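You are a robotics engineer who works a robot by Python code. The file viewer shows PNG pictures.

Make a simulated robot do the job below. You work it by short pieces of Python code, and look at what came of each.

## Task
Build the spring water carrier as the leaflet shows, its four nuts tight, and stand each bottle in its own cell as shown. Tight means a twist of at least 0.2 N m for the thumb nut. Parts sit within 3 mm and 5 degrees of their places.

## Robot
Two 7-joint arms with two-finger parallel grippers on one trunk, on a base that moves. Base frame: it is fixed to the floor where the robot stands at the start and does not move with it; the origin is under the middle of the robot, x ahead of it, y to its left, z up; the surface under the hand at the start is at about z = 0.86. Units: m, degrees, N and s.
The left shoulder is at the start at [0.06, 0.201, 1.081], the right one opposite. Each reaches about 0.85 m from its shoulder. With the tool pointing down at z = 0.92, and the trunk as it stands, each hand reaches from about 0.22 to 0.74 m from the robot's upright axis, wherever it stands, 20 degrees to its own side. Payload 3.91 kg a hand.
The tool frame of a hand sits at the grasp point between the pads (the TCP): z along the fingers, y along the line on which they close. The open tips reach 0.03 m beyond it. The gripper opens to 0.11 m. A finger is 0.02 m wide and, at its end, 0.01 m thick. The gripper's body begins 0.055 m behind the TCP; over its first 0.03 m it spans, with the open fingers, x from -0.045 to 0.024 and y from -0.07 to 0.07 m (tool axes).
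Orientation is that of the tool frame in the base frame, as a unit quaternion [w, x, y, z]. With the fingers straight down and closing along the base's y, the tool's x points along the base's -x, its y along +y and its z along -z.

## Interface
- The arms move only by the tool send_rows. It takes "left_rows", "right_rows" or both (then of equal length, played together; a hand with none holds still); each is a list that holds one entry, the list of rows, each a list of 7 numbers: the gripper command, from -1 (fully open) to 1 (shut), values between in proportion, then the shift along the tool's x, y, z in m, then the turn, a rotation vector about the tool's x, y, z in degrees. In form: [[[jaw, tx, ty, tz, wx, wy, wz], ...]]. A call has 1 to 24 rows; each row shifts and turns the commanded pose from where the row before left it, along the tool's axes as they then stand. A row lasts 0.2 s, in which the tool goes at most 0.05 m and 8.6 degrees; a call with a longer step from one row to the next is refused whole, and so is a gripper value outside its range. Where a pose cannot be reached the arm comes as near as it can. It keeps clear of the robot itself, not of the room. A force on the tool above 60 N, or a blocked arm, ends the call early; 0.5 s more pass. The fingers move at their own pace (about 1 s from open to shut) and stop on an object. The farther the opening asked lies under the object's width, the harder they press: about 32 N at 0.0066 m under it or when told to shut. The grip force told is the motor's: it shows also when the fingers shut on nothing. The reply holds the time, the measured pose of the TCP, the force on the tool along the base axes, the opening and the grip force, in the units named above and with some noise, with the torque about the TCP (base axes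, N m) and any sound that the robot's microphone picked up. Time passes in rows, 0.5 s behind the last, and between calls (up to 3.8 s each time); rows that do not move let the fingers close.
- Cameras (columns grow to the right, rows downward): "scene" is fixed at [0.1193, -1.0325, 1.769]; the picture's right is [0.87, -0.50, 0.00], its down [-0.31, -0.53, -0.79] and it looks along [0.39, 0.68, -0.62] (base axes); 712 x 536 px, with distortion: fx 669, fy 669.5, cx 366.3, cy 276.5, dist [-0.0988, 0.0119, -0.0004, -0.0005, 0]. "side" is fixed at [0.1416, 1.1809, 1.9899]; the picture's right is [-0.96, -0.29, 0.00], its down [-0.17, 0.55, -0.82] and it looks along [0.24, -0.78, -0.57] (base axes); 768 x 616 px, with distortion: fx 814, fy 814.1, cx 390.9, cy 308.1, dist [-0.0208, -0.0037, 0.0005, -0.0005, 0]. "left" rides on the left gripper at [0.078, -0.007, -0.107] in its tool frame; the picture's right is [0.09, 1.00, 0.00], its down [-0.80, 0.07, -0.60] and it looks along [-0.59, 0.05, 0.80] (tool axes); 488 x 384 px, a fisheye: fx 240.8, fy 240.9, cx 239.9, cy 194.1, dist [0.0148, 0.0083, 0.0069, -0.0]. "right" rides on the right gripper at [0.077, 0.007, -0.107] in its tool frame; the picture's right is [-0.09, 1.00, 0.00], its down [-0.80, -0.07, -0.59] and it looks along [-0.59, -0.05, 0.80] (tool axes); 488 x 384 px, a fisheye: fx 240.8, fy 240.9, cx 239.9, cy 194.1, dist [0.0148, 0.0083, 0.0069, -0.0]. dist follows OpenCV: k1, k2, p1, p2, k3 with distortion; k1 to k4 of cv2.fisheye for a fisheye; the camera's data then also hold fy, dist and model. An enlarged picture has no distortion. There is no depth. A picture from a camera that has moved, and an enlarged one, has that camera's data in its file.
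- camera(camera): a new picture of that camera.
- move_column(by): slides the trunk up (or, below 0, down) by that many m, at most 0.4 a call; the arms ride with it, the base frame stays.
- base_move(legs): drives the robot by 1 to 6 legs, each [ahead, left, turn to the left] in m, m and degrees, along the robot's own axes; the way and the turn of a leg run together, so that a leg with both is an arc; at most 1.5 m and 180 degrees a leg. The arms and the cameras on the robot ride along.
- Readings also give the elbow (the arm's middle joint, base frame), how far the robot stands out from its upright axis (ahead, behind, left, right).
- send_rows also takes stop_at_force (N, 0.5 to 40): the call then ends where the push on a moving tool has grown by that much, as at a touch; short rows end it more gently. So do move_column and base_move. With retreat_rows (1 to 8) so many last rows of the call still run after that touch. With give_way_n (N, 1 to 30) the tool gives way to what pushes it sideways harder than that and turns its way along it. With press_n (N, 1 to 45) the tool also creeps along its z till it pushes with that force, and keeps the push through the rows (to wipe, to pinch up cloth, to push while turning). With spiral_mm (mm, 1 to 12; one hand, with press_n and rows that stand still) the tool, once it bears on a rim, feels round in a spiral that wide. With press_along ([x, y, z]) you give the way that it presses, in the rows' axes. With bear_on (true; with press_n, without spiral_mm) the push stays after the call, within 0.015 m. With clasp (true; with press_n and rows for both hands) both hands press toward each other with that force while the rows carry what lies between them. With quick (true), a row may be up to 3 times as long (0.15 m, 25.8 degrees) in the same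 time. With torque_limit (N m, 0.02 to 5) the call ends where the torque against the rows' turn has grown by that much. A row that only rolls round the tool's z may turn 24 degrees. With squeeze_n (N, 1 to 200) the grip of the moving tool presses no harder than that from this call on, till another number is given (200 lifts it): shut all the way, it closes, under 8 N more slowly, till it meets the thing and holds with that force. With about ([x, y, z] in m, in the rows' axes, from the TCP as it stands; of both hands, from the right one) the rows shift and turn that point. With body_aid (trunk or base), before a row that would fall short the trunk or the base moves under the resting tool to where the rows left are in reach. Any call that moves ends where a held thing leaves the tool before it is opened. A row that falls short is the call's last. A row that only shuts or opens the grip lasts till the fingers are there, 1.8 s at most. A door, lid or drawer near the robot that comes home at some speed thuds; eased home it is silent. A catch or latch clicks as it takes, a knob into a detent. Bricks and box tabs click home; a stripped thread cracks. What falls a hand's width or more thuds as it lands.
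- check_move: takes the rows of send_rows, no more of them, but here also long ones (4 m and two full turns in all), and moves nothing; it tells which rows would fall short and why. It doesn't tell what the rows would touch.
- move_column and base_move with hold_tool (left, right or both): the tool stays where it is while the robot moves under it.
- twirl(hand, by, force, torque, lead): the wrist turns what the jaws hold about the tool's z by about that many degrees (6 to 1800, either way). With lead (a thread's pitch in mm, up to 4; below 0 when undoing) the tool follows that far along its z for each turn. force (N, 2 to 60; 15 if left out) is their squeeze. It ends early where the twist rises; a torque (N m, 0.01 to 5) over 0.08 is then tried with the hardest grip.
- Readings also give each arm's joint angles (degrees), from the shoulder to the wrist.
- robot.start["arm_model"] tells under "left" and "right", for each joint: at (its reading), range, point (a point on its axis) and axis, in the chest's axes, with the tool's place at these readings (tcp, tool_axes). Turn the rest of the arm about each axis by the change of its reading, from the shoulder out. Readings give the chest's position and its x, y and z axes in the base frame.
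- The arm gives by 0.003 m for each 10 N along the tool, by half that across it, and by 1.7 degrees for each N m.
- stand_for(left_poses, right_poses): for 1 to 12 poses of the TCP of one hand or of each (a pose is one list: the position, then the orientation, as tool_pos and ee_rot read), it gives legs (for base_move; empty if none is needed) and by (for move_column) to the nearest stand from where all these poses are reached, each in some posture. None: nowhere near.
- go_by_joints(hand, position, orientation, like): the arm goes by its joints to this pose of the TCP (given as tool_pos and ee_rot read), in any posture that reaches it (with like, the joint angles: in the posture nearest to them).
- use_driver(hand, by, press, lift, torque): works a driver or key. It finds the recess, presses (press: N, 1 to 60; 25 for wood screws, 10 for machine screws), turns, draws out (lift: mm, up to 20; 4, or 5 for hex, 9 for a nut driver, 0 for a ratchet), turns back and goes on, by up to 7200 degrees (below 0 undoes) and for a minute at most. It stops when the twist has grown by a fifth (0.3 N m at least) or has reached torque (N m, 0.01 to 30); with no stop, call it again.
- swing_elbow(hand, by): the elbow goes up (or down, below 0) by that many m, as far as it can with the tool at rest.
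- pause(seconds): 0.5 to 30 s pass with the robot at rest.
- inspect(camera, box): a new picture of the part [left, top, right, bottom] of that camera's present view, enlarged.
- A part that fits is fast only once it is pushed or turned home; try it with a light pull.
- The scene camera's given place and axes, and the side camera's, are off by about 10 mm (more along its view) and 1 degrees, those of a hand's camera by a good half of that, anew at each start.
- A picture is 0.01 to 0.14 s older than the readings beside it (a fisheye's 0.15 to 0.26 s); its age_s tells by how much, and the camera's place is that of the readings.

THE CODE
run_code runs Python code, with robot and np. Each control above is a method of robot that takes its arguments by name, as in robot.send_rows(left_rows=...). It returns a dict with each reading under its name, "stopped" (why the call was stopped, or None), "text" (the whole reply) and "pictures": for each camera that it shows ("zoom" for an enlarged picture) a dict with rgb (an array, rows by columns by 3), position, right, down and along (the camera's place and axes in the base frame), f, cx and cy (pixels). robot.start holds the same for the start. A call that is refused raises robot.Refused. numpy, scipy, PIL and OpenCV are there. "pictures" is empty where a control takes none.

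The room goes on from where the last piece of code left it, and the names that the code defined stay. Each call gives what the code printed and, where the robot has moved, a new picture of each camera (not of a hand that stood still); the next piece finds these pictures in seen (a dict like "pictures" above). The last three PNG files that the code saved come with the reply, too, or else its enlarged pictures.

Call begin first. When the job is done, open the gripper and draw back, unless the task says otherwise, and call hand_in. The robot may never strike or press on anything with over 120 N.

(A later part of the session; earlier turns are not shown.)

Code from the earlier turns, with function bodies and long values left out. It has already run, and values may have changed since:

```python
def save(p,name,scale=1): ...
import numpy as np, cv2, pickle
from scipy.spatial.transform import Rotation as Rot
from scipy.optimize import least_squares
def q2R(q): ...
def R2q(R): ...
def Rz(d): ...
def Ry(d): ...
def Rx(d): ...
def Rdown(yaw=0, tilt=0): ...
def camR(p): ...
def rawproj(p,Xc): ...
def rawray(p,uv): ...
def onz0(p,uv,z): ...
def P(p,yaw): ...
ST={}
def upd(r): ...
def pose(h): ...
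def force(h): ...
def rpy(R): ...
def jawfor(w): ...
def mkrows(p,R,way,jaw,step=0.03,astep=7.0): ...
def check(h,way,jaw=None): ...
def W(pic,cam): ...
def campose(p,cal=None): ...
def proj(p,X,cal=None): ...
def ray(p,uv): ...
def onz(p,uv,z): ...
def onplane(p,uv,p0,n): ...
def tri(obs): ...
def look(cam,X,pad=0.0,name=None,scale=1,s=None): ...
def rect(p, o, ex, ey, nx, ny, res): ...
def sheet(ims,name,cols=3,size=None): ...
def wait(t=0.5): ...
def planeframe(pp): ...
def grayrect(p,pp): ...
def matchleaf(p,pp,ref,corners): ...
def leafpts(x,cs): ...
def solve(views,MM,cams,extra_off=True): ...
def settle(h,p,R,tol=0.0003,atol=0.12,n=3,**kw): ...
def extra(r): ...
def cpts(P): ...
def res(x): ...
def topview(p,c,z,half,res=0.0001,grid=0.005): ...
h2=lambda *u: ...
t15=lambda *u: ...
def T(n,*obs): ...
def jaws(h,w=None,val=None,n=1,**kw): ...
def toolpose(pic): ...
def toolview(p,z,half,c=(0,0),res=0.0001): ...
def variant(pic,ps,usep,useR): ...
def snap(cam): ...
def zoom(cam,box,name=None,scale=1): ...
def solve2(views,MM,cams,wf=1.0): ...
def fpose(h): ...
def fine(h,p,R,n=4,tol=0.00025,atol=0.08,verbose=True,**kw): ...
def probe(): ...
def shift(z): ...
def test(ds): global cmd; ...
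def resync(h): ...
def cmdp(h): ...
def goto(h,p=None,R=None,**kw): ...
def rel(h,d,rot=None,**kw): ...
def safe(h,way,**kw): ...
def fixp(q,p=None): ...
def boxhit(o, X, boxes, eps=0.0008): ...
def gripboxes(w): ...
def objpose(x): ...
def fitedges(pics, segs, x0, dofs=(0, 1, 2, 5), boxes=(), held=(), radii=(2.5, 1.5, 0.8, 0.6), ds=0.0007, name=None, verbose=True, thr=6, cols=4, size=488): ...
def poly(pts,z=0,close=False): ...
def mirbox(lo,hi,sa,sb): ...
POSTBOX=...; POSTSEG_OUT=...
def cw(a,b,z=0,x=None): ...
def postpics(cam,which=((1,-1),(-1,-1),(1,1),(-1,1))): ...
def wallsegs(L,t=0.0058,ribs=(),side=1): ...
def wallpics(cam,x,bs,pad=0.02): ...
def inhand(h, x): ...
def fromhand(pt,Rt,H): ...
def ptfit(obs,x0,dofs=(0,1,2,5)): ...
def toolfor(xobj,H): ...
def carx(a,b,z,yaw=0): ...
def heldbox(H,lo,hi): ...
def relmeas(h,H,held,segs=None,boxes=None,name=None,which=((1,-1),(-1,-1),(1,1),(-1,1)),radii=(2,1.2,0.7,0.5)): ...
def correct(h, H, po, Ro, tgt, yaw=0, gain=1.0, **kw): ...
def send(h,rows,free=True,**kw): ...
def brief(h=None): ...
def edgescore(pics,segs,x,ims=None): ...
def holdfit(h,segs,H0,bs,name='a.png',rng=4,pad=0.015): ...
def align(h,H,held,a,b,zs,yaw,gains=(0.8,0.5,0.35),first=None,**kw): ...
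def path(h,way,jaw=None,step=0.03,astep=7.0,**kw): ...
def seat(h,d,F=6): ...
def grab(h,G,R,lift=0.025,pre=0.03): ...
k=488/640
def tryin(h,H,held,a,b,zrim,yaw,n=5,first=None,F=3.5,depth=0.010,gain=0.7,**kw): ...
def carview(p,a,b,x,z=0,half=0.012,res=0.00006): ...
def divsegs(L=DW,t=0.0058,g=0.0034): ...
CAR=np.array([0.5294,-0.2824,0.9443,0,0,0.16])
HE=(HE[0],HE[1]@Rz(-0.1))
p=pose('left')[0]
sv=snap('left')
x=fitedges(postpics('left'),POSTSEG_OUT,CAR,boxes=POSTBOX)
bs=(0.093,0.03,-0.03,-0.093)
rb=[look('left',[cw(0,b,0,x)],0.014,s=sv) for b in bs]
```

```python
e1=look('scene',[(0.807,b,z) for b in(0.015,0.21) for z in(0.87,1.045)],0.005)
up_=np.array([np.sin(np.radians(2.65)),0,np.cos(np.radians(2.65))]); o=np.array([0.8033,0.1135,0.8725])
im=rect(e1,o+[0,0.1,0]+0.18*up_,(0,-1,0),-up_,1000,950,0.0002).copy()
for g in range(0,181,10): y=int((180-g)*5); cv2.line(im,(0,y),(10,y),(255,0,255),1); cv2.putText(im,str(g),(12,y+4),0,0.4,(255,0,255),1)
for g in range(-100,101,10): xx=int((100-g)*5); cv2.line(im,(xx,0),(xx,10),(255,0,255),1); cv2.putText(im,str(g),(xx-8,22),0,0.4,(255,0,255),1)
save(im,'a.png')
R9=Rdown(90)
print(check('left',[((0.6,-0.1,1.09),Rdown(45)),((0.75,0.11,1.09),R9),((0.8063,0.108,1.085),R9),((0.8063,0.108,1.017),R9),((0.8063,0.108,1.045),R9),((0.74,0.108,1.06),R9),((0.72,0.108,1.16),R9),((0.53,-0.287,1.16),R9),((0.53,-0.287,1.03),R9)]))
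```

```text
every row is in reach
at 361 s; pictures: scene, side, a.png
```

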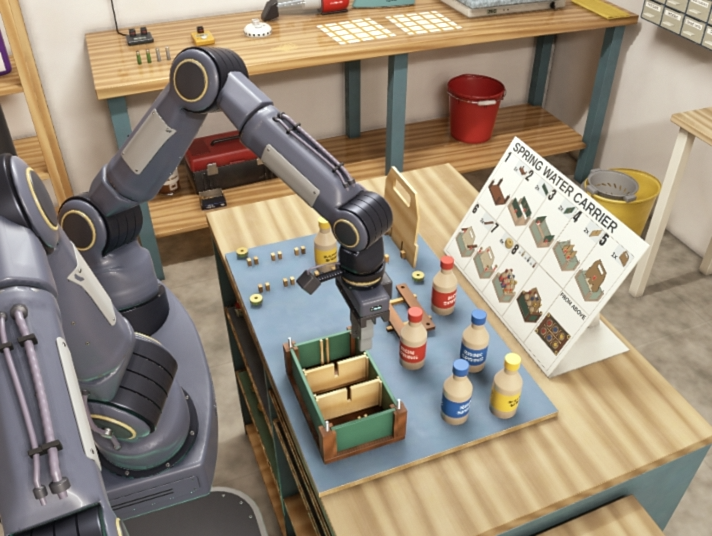

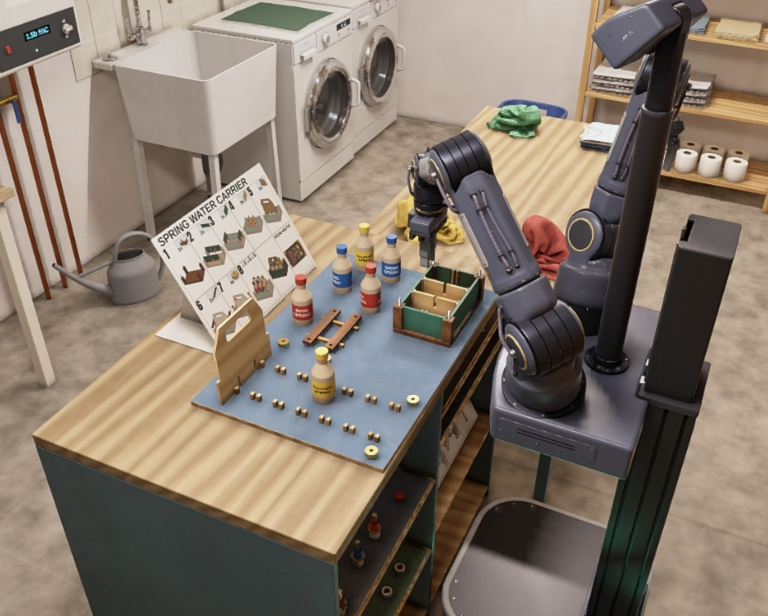

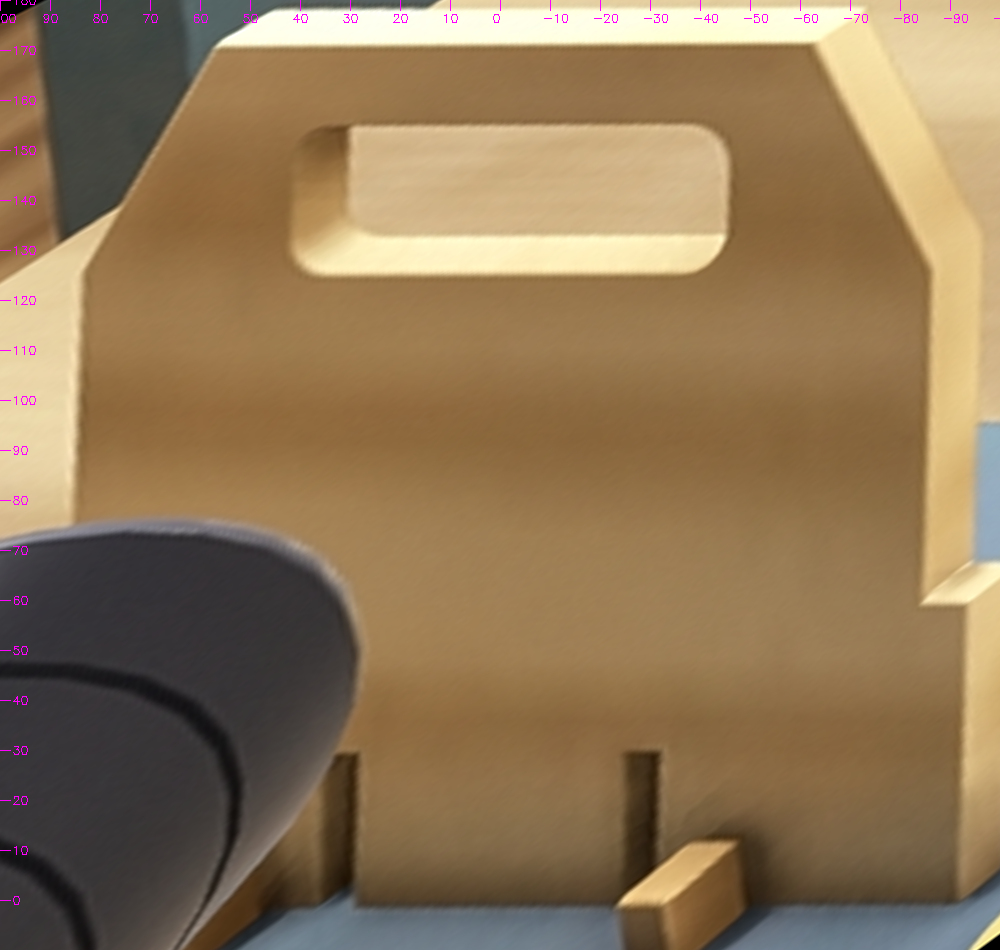

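```python
safe('left',[((0.565,-0.28,1.09),Rdown(0)),((0.6,-0.1,1.10),Rdown(45)),((0.75,0.108,1.10),Rdown(90.3)),((0.8075,0.108,1.09),Rdown(90.3))],jaw=jawfor(0.036)); wait(); brief('left'); print(ST['left_joint angles'])
sv=snap('left'); h1=look('left',[(0.814,0.0535,1.042)],0.015,s=sv); h3=look('left',[(0.807,0.02,0.932)],0.015,s=sv)
sheet([topview(h1,(0.814,0.0535),1.0425,0.015,0.00006),topview(h3,(0.807,0.02),0.932,0.015,0.00006)],'a.png',2)
```

```text
left p [0.8055 0.108  1.0869] rpy [-0.09  0.08 90.47] F [ 0.1  1.  -0.3] T [ 0.02  0.   -0.01] w 0.036 gf 0.1
[-3.7, 58.4, -15.9, 33.1, -6.4, 87.9, 85.9]
at 367 s; pictures: scene, left, side, a.png
```

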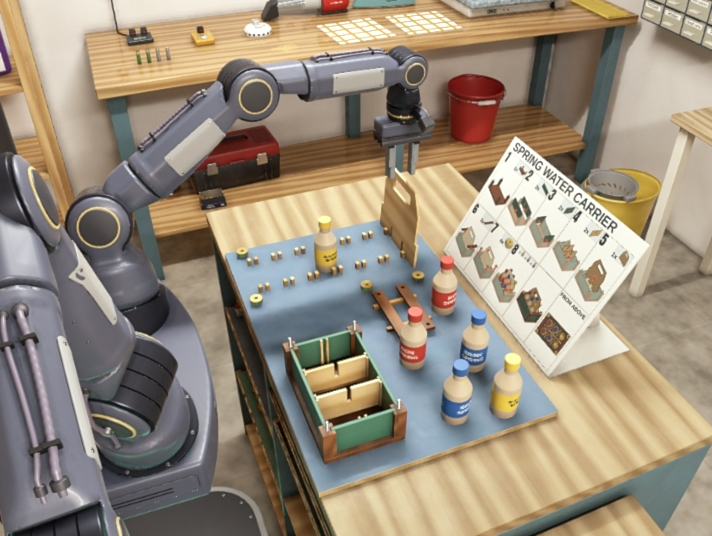

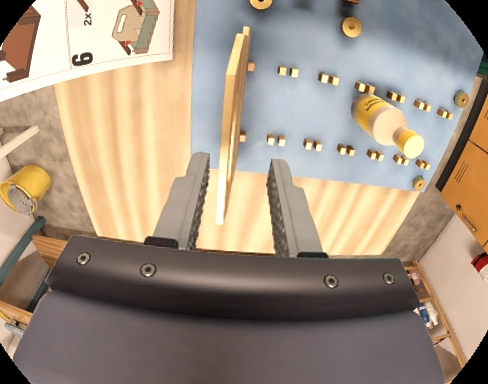

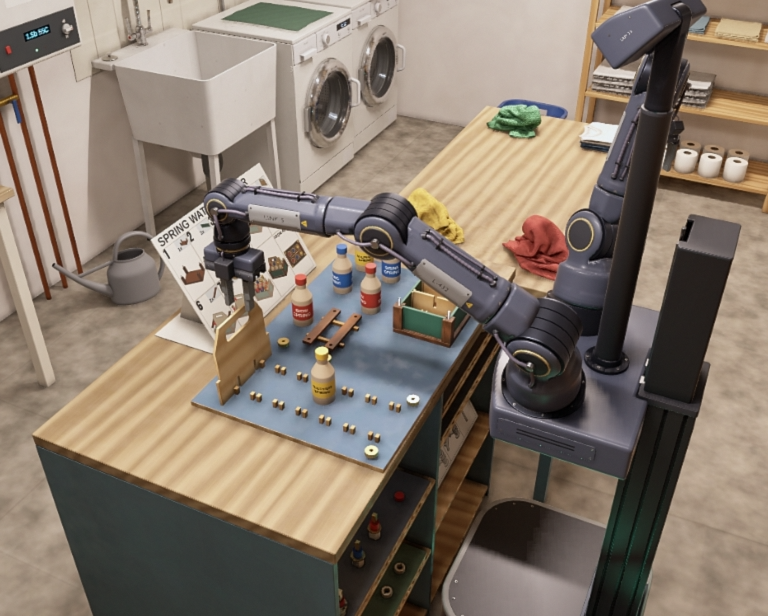

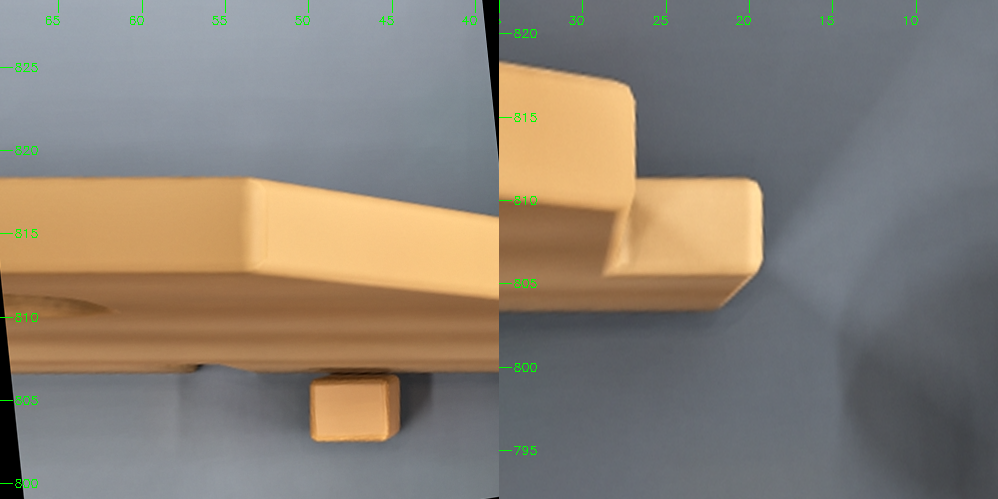

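```python
r=goto('left',(0.8085,0.105,1.05),Rdown(90.25),stop_at_force=3,step=0.005)
assert not r['stopped']
r=goto('left',(0.8056,0.105,1.0125),stop_at_force=3,step=0.005); brief('left')
assert not r['stopped']
jaws('left',0.016); wait(); brief('left')
Rg=fpose('left')[1]; jaws('left',val=1); wait(); brief('left')
r=rel('left',(0,0,0.028),stop_at_force=8,step=0.004); brief('left'); print(np.degrees(np.arcsin(Rg[2,0])))
assert not r['stopped']
safe('left',[((0.76,0.105,1.07),Rdown(90)),((0.73,0.105,1.16),Rdown(90))]); wait(); brief('left')
HL=0.1876
H0=(np.array([-0.008,0,-0.030]),Rdown(90).T)
pt,Rt=toolpose(snap('left')); x0=fromhand(pt,Rt,H0); t,R=objpose(x0)
wp=[look('left',[t+R@np.array(X)],0.013) for X in [(0,-0.06,0),(0,-0.085,-0.045),(0,-0.09,-0.11)]]
sheet(wp,'a.png',3,640)
```

```text
left p [0.8039 0.1064 1.0115] rpy [ 0.08  0.09 90.47] F [ 0.2 -0.9 -1.6] T [-0.01  0.04  0.01] w 0.036 gf 0.2
left p [0.8041 0.1056 1.0109] rpy [ 0.09 -0.08 90.47] F [-0.  -0.5 -0.1] T [-0.04  0.01  0.01] w 0.0161 gf 0.1
left p [0.8057 0.1077 1.0107] rpy [ 0.    0.   90.22] F [0.5 0.9 0. ] T [-0.   -0.04  0.  ] w 0.0057 gf 32.2
left p [0.8057 0.1075 1.0408] rpy [ 0.32  0.02 90.39] F [ 0.5  0.1 -1.3] T [-0.01  0.01 -0.02] w 0.0057 gf 31.9
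0.08634069970747162
left p [0.7288 0.1054 1.1585] rpy [ 0.16  0.01 90.47] F [ 0.4  0.7 -0.6] T [-0.02 -0.    0.02] w 0.0057 gf 32.0
at 378 s; pictures: scene, left, side, a.png
```

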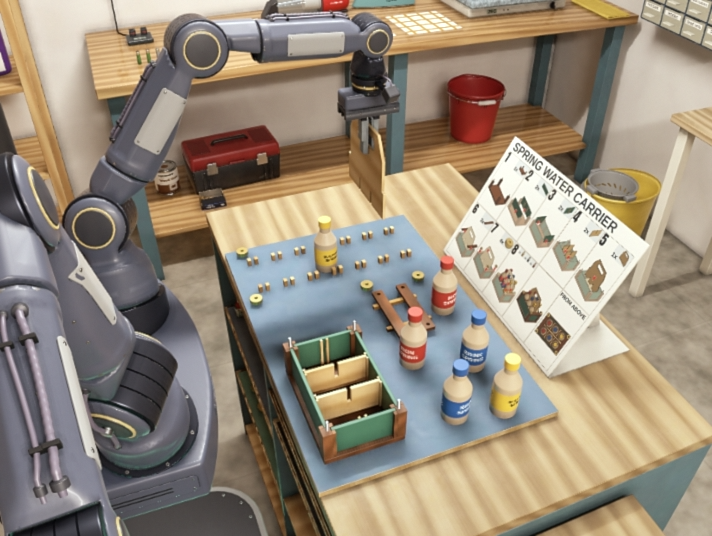

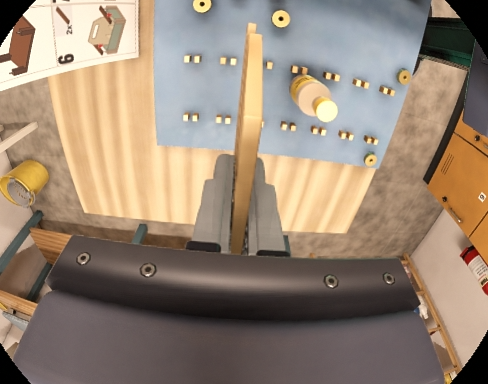

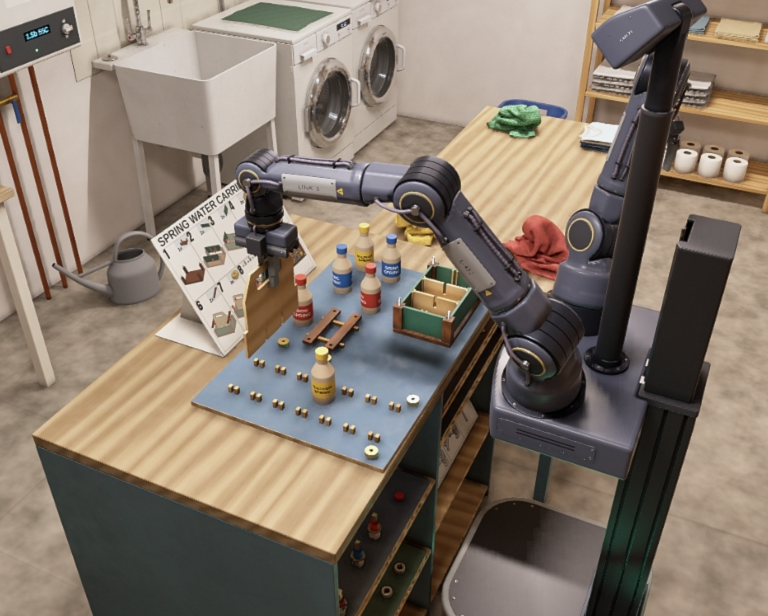

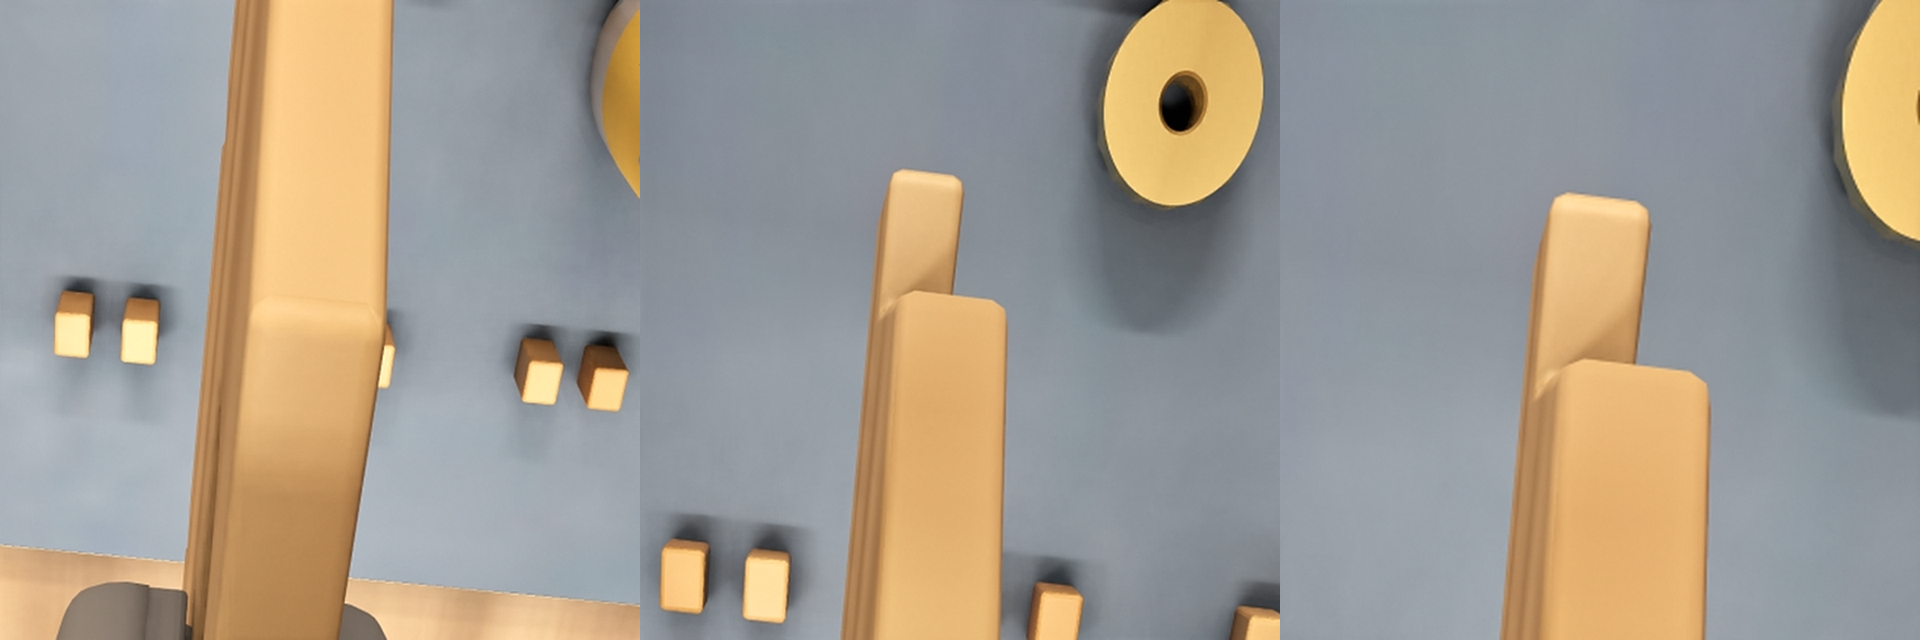

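```python
obs=[(wp[0],np.array((317,307))*k,(0,-0.060,0)),(wp[2],np.array((360,365))*k,(0,-0.085,-0.045)),(wp[2],np.array((322,196))*k,(0,-HL/2,-0.111))]
x1=ptfit(obs,x0,(0,1,2)); x2=ptfit(obs,x0,(0,1,2,4)); print(x0[3:])
HE=inhand(wp[0],x2); print(HE[0]*1000,np.degrees(Rot.from_matrix(H0[1].T@HE[1]).as_rotvec()))
HB=[heldbox(HE,(-0.003,-HL/2,-0.171),(0.003,HL/2,0))]
HT=0.170
pT,RT=toolfor(carx(0.0002,0,HT+0.025),HE); print(pT,rpy(RT))
safe('left',[((0.56,-0.05,1.17),Rdown(90)),((pT[0],pT[1],1.15),RT),(pT,RT)]); brief('left')
po,Ro,x=relmeas('left',HE,HB,segs=POSTSEG_OUT,name='a.png')
e1=look('scene',[cw(0,-0.092,0.012)],0.022); e2=look('side',[cw(0,0.092,0.012)],0.022)
sheet([e1,e2],'b.png',2,760)
```

```text
ptfit [ 728.92  111.32 1189.16] [-0.02  0.16  0.4 ] 2.1
  ptfit [ 728.96  111.32 1189.18] [-0.02  0.22  0.4 ] 1.9
[-0.0198  0.1573  0.4007]
[ -5.5782  -0.3064 -30.4435] [0.     0.0612 0.    ]
[ 0.5293 -0.288   1.1089] [-0.0612 -0.     90.16  ]
left p [ 0.5301 -0.2876  1.1081] rpy [-0.24 -0.1  90.39] F [-0.3 -0.6 -0.9] T [-0.03  0.03  0.  ] w 0.0057 gf 32.2
  fit [ 528.93 -282.86  944.18] [0.  0.  0.2] n [90, 90, 78, 39] med 0.062
  part in carrier frame [  1.09   0.57 194.62] [-0.03 -0.21  0.22]  cmd-est [-0.4 -0.   0.4]
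at 383 s; pictures: scene, left, side, a.png, b.png
```

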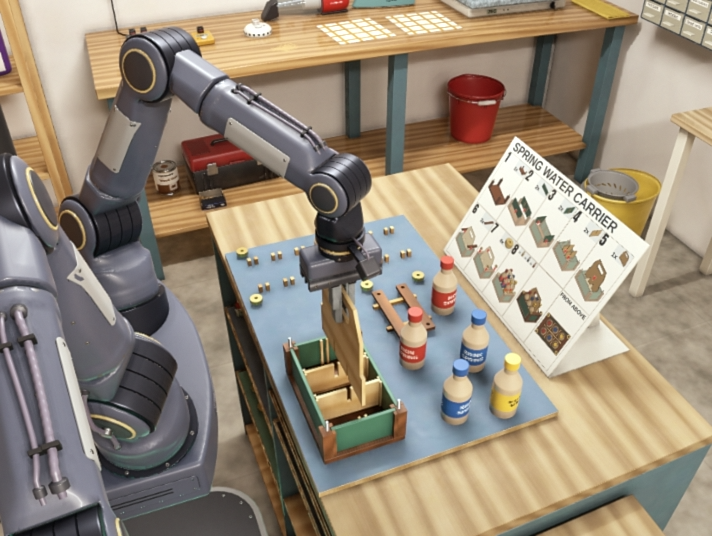

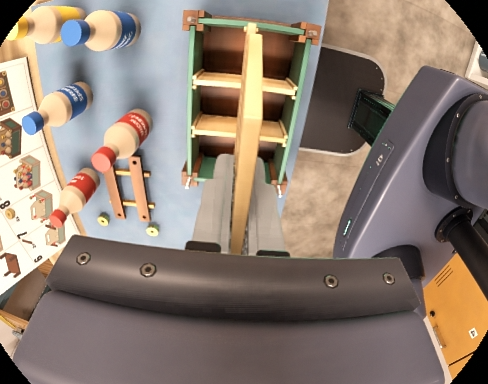

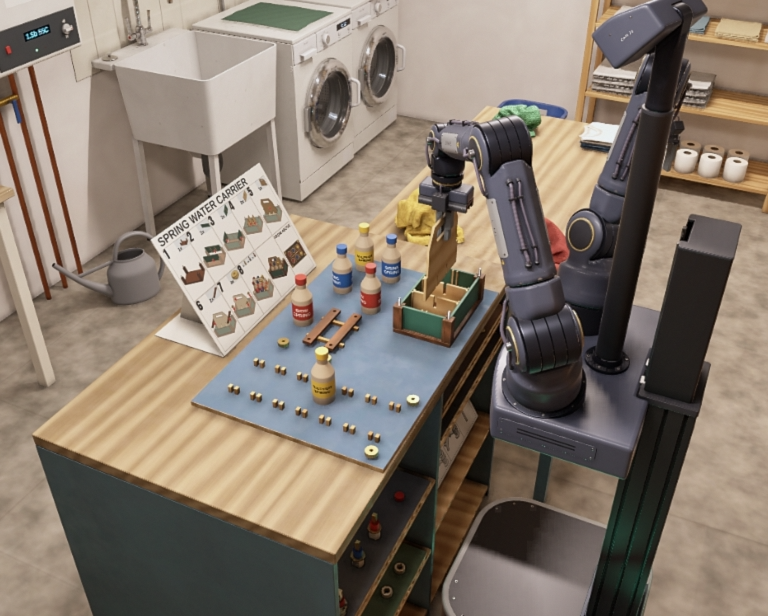

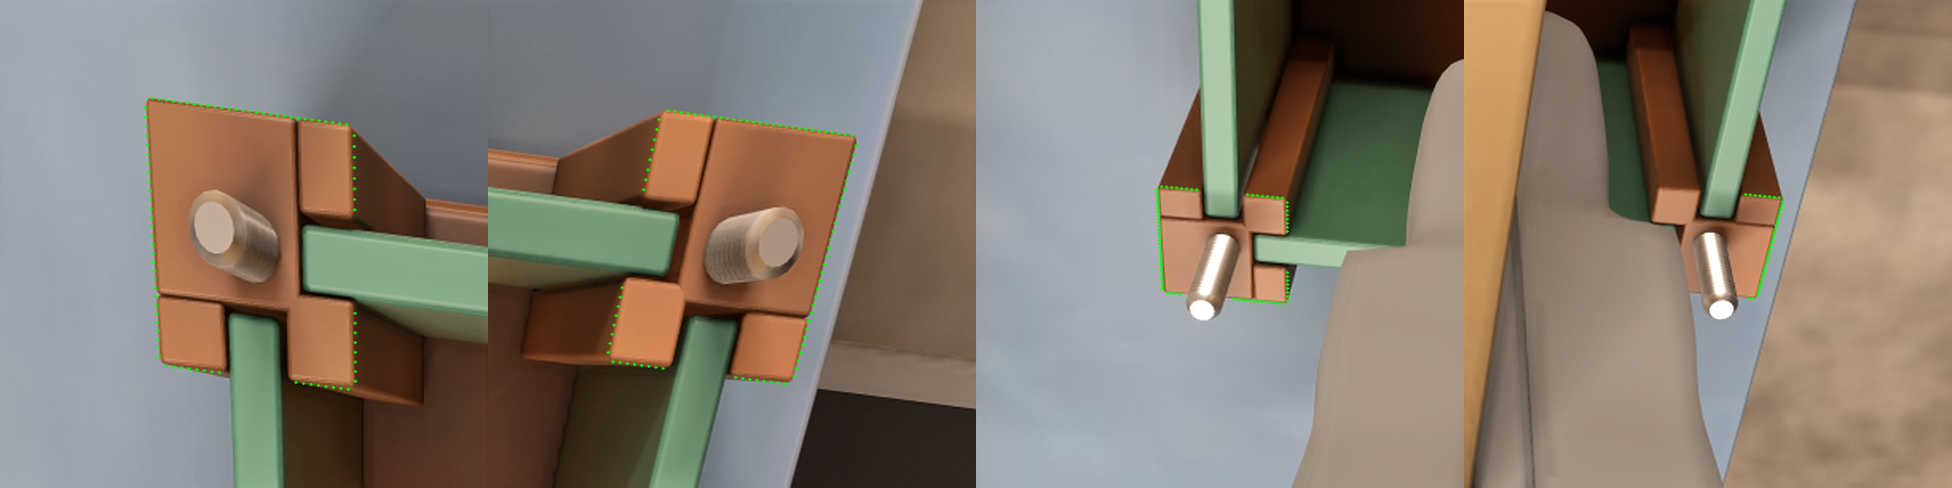

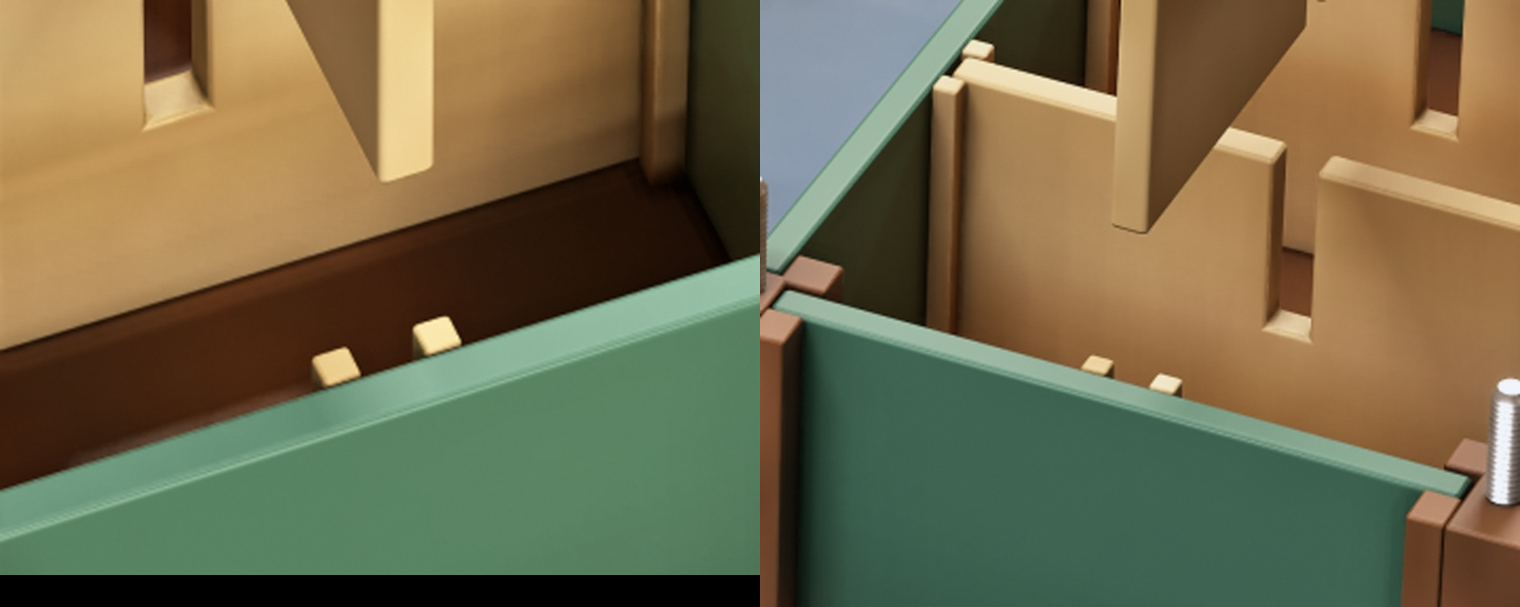

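```python
def localfix(pic,uvs,Xs):
    q=dict(pic); d=np.mean([np.array(X)-onz(pic,u,X[2]) for u,X in zip(uvs,Xs)],0); q['ps']=pic['ps']+d; print('  local shift',(d*1000).round(2)); return q
def ends(e1,e2,u1,u2,r1,r2):
    k1=712/760;k2=768/760
    q1=localfix(e1,[np.array(u)*k1 for u in r1],[cw(-0.00495,-0.0925,-0.0005),cw(0.0058,-0.0925,-0.0005)])
    q2=localfix(e2,[(np.array(u)-[760,0])*k2 for u in r2],[cw(0.0058,0.0926,-0.0005),cw(-0.00495,0.0926,-0.0005)])
    f=lambda v:np.r_[proj(q1,cw(v[0],v[2]-HL/2,v[3]))[0]-np.array(u1)*k1,proj(q2,cw(v[1],v[2]+HL/2,v[3]))[0]-(np.array(u2)-[760,0])*k2]
    return least_squares(f,[0,0,0,0.02],x_scale=1e-3).x*1000
print('a(-b end),a(+b end),b,z',ends(e1,e2,(407,176),(1130,231),[(335,363),(436,332)],[(1097,364),(1165,382)]))
print('hand says',[((po+Ro@[0,s*HL/2,-HT])*1000).round(2) for s in(-1,1)])
```

```text
local shift [-0.95 -2.58  0.  ]
  local shift [-0.12  0.67 -0.  ]
a(-b end),a(+b end),b,z [ 2.2588  0.7786  0.4918 25.4608]
hand says [array([  2.08, -93.31,  24.66]), array([ 1.36, 94.29, 24.57])]
at 383 s; pictures: none, as the robot has not moved
```

```python
HBt=(HE[0]+HE[1]@[-0.0002,0,-HT+0.0004],HE[1]@Rz(0.2))
if align('left',HBt,HB,0.0003,0,(0.012,0.007),0,gains=(0.75,0.45),segs=POSTSEG_OUT):
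    ok=tryin('left',HBt,HB,0.0003,0,-0.0005,0,gain=0.5,segs=POSTSEG_OUT); print(ok)
po,Ro,x=relmeas('left',HBt,HB,segs=POSTSEG_OUT)
e1=look('scene',[cw(0,-0.06,0.0)],0.04); e2=look('side',[cw(0,0.06,0.0)],0.04)
sheet([e1,e2],'b.png',2,760)
```

```text
fit [ 528.95 -282.78  944.08] [0.   0.   0.21] n [90, 90, 78, 39] med 0.058
  part in carrier frame [ 1.55  0.44 25.22] [-0.03 -0.22  0.41]  cmd-est [-0.4 -0.1  0.3]
  fit [ 529.16 -281.92  944.7 ] [0.   0.   0.15] n [90, 90, 77, 39] med 0.072
  part in carrier frame [ 0.59  0.15 12.54] [ 0.01 -0.29 -0.07]  cmd-est [ 0.  -0.8 -0.7]
  fit [ 528.49 -282.38  944.91] [0.   0.   0.19] n [90, 90, 78, 39] med 0.079
  part in carrier frame [ 0.66 -0.04  5.97] [ 0.07 -0.19 -0.07]  cmd-est [ 0.4 -0.2  0.2]
left p [ 0.5293 -0.2881  1.075 ] rpy [ 0.35 -0.3  89.9 ] F [-0.2 -1.  -1.2] T [-0.02 -0.02 -0.01] w 0.0057 gf 32.4
True
  fit [ 529.   -282.03  944.02] [0.   0.   0.16] n [90, 90, 78, 39] med 0.062
  part in carrier frame [-0.8   0.03 -7.99] [ 0.26  0.27 -0.08]  cmd-est [ 0.3 -0.   0.6]
at 390 s; pictures: scene, left, side, b.png
```

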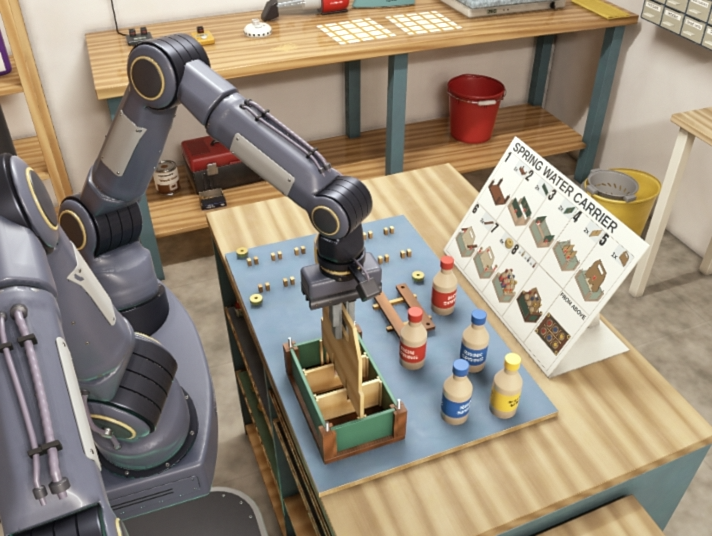

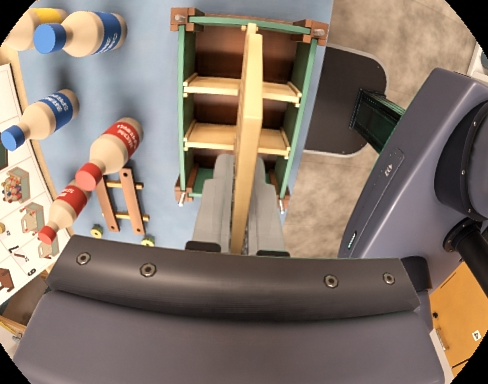

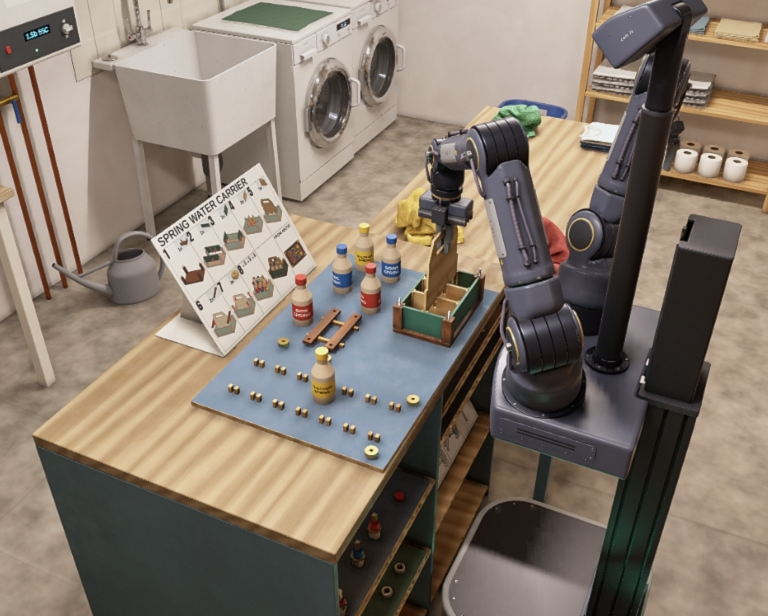

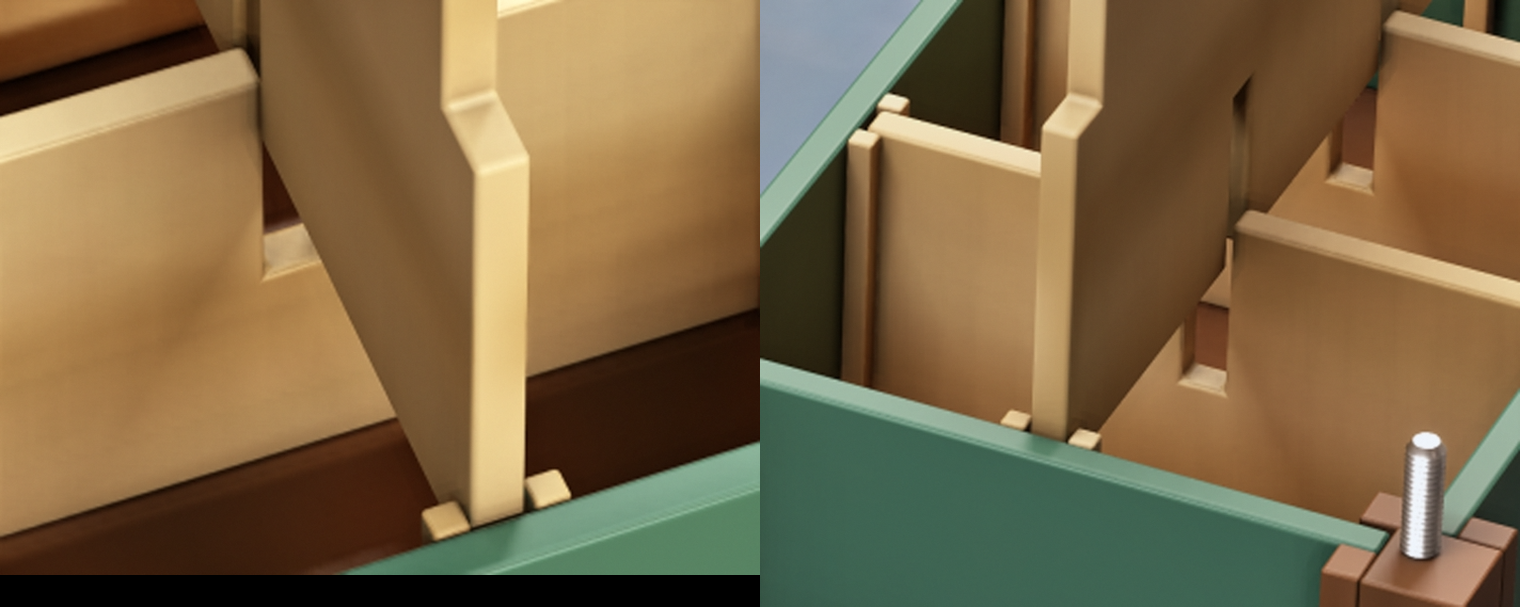

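```python
wait(); brief('left'); print(cmdp('left')[0])
po,Ro,x=relmeas('left',HBt,HB,segs=POSTSEG_OUT)
correct('left',HBt,po,Ro,(0.0002,0,-0.024),0,gain=0.55,stop_at_force=5,step=0.003,free=False); brief('left')
po,Ro,x=relmeas('left',HBt,HB,segs=POSTSEG_OUT)
r=rel('left',(0,0,-0.012),stop_at_force=5,step=0.001,free=False); brief('left')
po,Ro,x=relmeas('left',HBt,HB,segs=POSTSEG_OUT)
e1=look('scene',[cw(0,-0.06,0.0)],0.04); e2=look('side',[cw(0,0.06,0.0)],0.04)
sheet([e1,e2],'b.png',2,760)
```

```text
left p [ 0.5293 -0.2881  1.075 ] rpy [ 0.35 -0.3  89.9 ] F [ 0.6  0.2 -1.3] T [-0.01  0.02  0.02] w 0.0057 gf 32.0
[ 0.5291 -0.2882  1.0758]
  fit [ 529.05 -282.01  943.99] [0.   0.   0.16] n [90, 90, 78, 39] med 0.064
  part in carrier frame [-0.79  0.01 -7.97] [ 0.26  0.26 -0.08]  cmd-est [ 0.3 -0.   0.6]
left p [ 0.5299 -0.2877  1.0594] rpy [ 0.24  0.1  89.9 ] F [-1.4  0.3 -0.1] T [ 0.01  0.03 -0.01] w 0.0057 gf 32.3
  fit [ 529.44 -282.52  943.8 ] [0.   0.   0.17] n [90, 90, 78, 39] med 0.063
  part in carrier frame [ -0.66   0.21 -23.7 ] [-0.05  0.2  -0.07]  cmd-est [ 0.1 -0.1  0.5]
left p [ 0.5287 -0.2869  1.0487] rpy [ 0.24  0.1  89.9 ] F [-0.1 -0.  -1.1] T [-0.01 -0.   -0.02] w 0.0057 gf 31.7
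  fit [ 528.9  -281.46  944.8 ] [0.  0.  0.2] n [90, 90, 78, 39] med 0.081
  part in carrier frame [ -0.69  -0.23 -35.3 ] [-0.05  0.22 -0.07]  cmd-est [ 0.6 -0.7 -0.9]
at 397 s; pictures: scene, left, side, b.png
```

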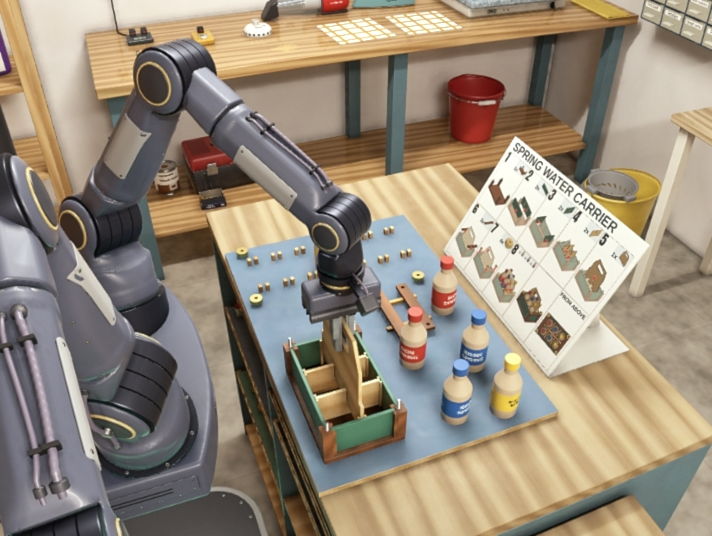

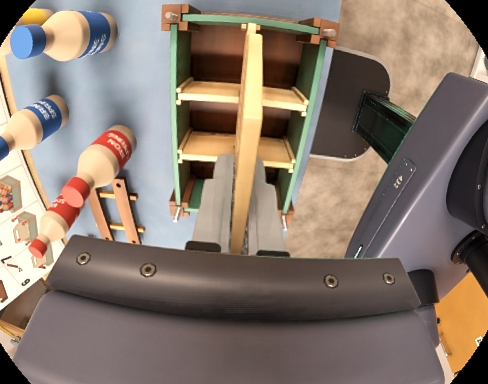

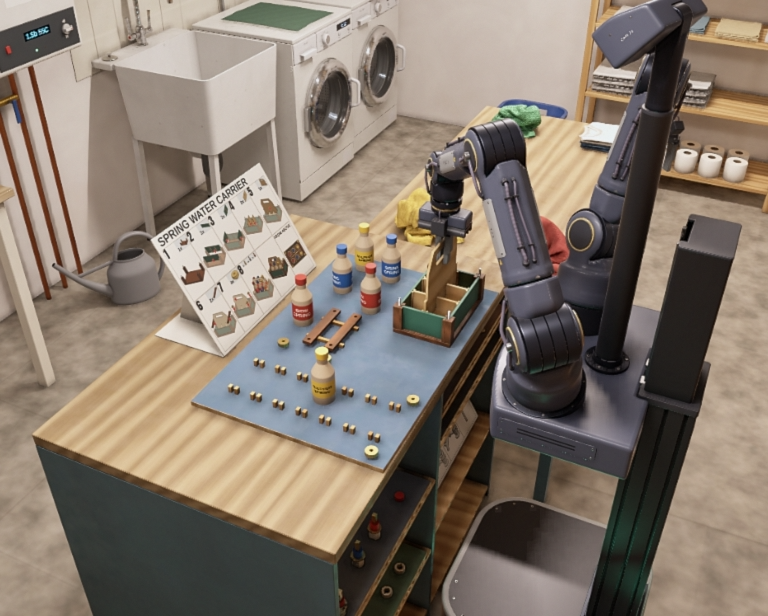

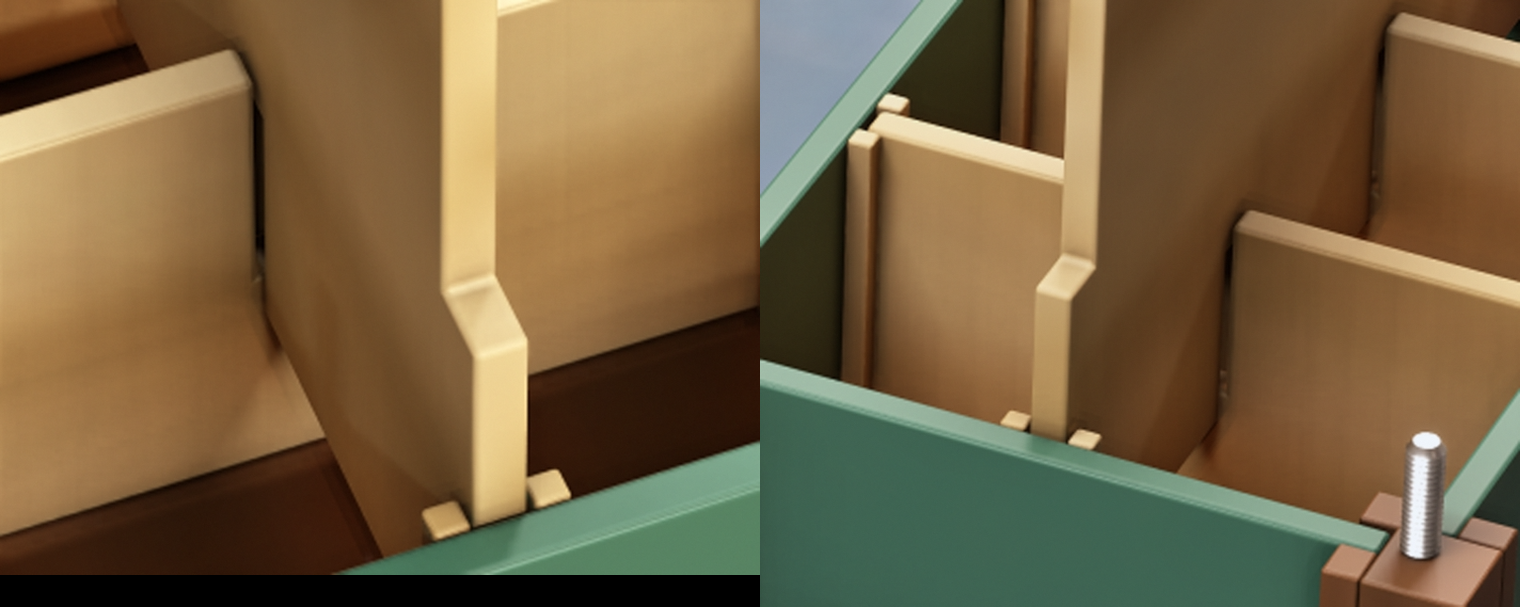

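```python
r=rel('left',(0,0,-0.03),stop_at_force=6,step=0.002,free=False); brief('left')
po,Ro,x=relmeas('left',HBt,HB,segs=POSTSEG_OUT)
e1=look('scene',[cw(0,-0.088,0.0)],0.02); e2=look('side',[cw(0,0.088,0.0)],0.02)
sheet([e1,e2],'b.png',2,760)
```

```text
STOPPED stopped in row 15 (left hand): the force on the tool changed by as much as was asked; the 
left p [ 0.5284 -0.2875  1.0222] rpy [ 0.24  0.1  89.9 ] F [-0.   0.9 -0.7] T [-0.02 -0.   -0.02] w 0.0057 gf 31.7
  fit [ 528.44 -282.52  943.52] [0.   0.   0.17] n [90, 78, 78, 39] med 0.044
  part in carrier frame [ -0.62   0.31 -60.08] [-0.02  0.3  -0.06]  cmd-est [ 0.8 -0.2 -0.4]
at 401 s; pictures: scene, left, side, b.png
```

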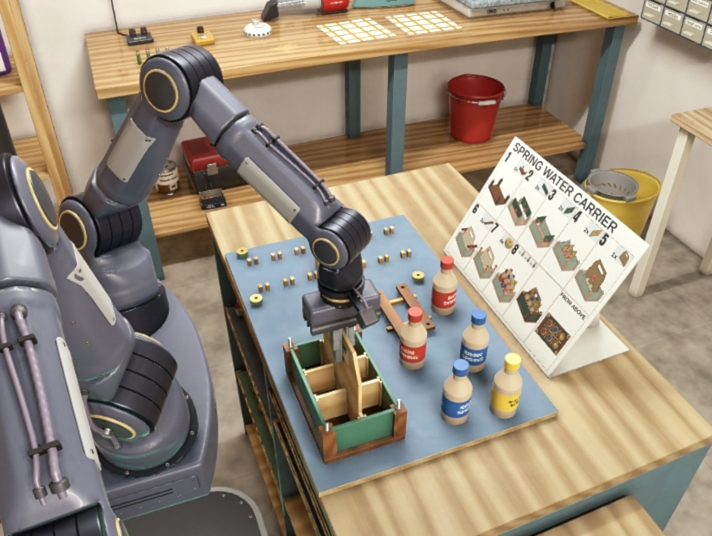

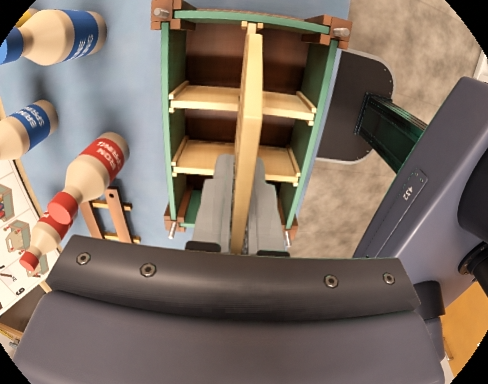

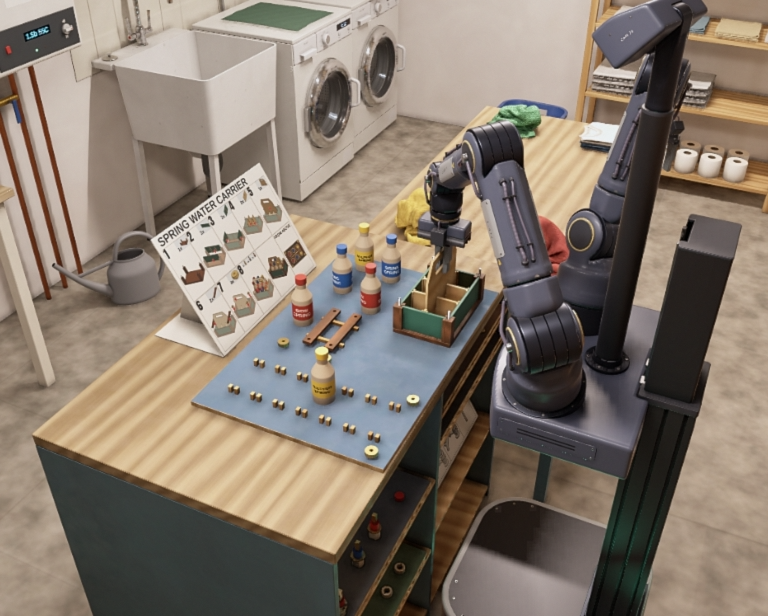

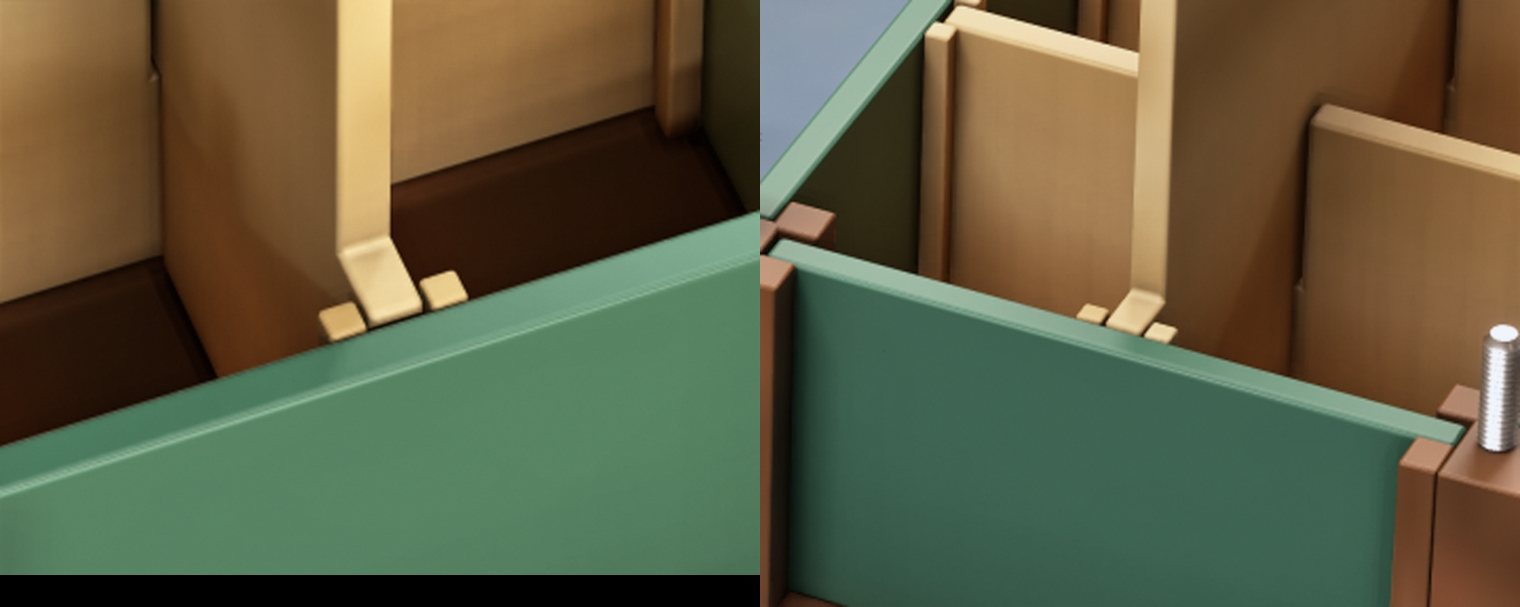

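```python
jaws('left',0.034); r=rel('left',(0,0,0.085),step=0.01,stop_at_force=5); resync('left'); brief('left')
safe('left',[((0.53,-0.287,1.115),Rdown(90)),((0.62,-0.13,1.115),Rdown(90)),((0.72,-0.09,1.05),Rdown(90))]); wait(); brief('left')
s10=snap('left')
def circ(c,r,n=16,z=0):
    t=np.linspace(0,2*np.pi,n+1); return [((c[0]+r*np.cos(t[i]),c[1]+r*np.sin(t[i]),z),(c[0]+r*np.cos(t[i+1]),c[1]+r*np.sin(t[i+1]),z)) for i in range(n)]
hp=[look('left',[X],0.016,s=s10) for X in [(0.693,-0.169,0.8885),(0.692,-0.05,0.8885),(0.747,-0.1665,0.8885),(0.746,-0.0475,0.8885)]]
sheet([topview(hp[i],X,0.8885,0.015,0.00007) for i,X in [(3,(0.746,-0.0475)),(2,(0.747,-0.1665)),(1,(0.692,-0.05)),(0,(0.693,-0.169))]],'a.png',2)
bs_=zoom('scene',[395,245,535,430],'b.png',1.6)
```

```text
left p [ 0.5295 -0.2858  1.106 ] rpy [ 0.24  0.1  89.9 ] F [-0.1  0.7  0.6] T [ 0.    0.06 -0.01] w 0.0338 gf 0.0
left p [ 0.7207 -0.0904  1.0532] rpy [-0.17  0.15 89.9 ] F [ 0.  -0.7 -0.1] T [ 0.01 -0.02 -0.01] w 0.0338 gf 0.1
at 409 s; pictures: scene, left, side, a.png, b.png
```

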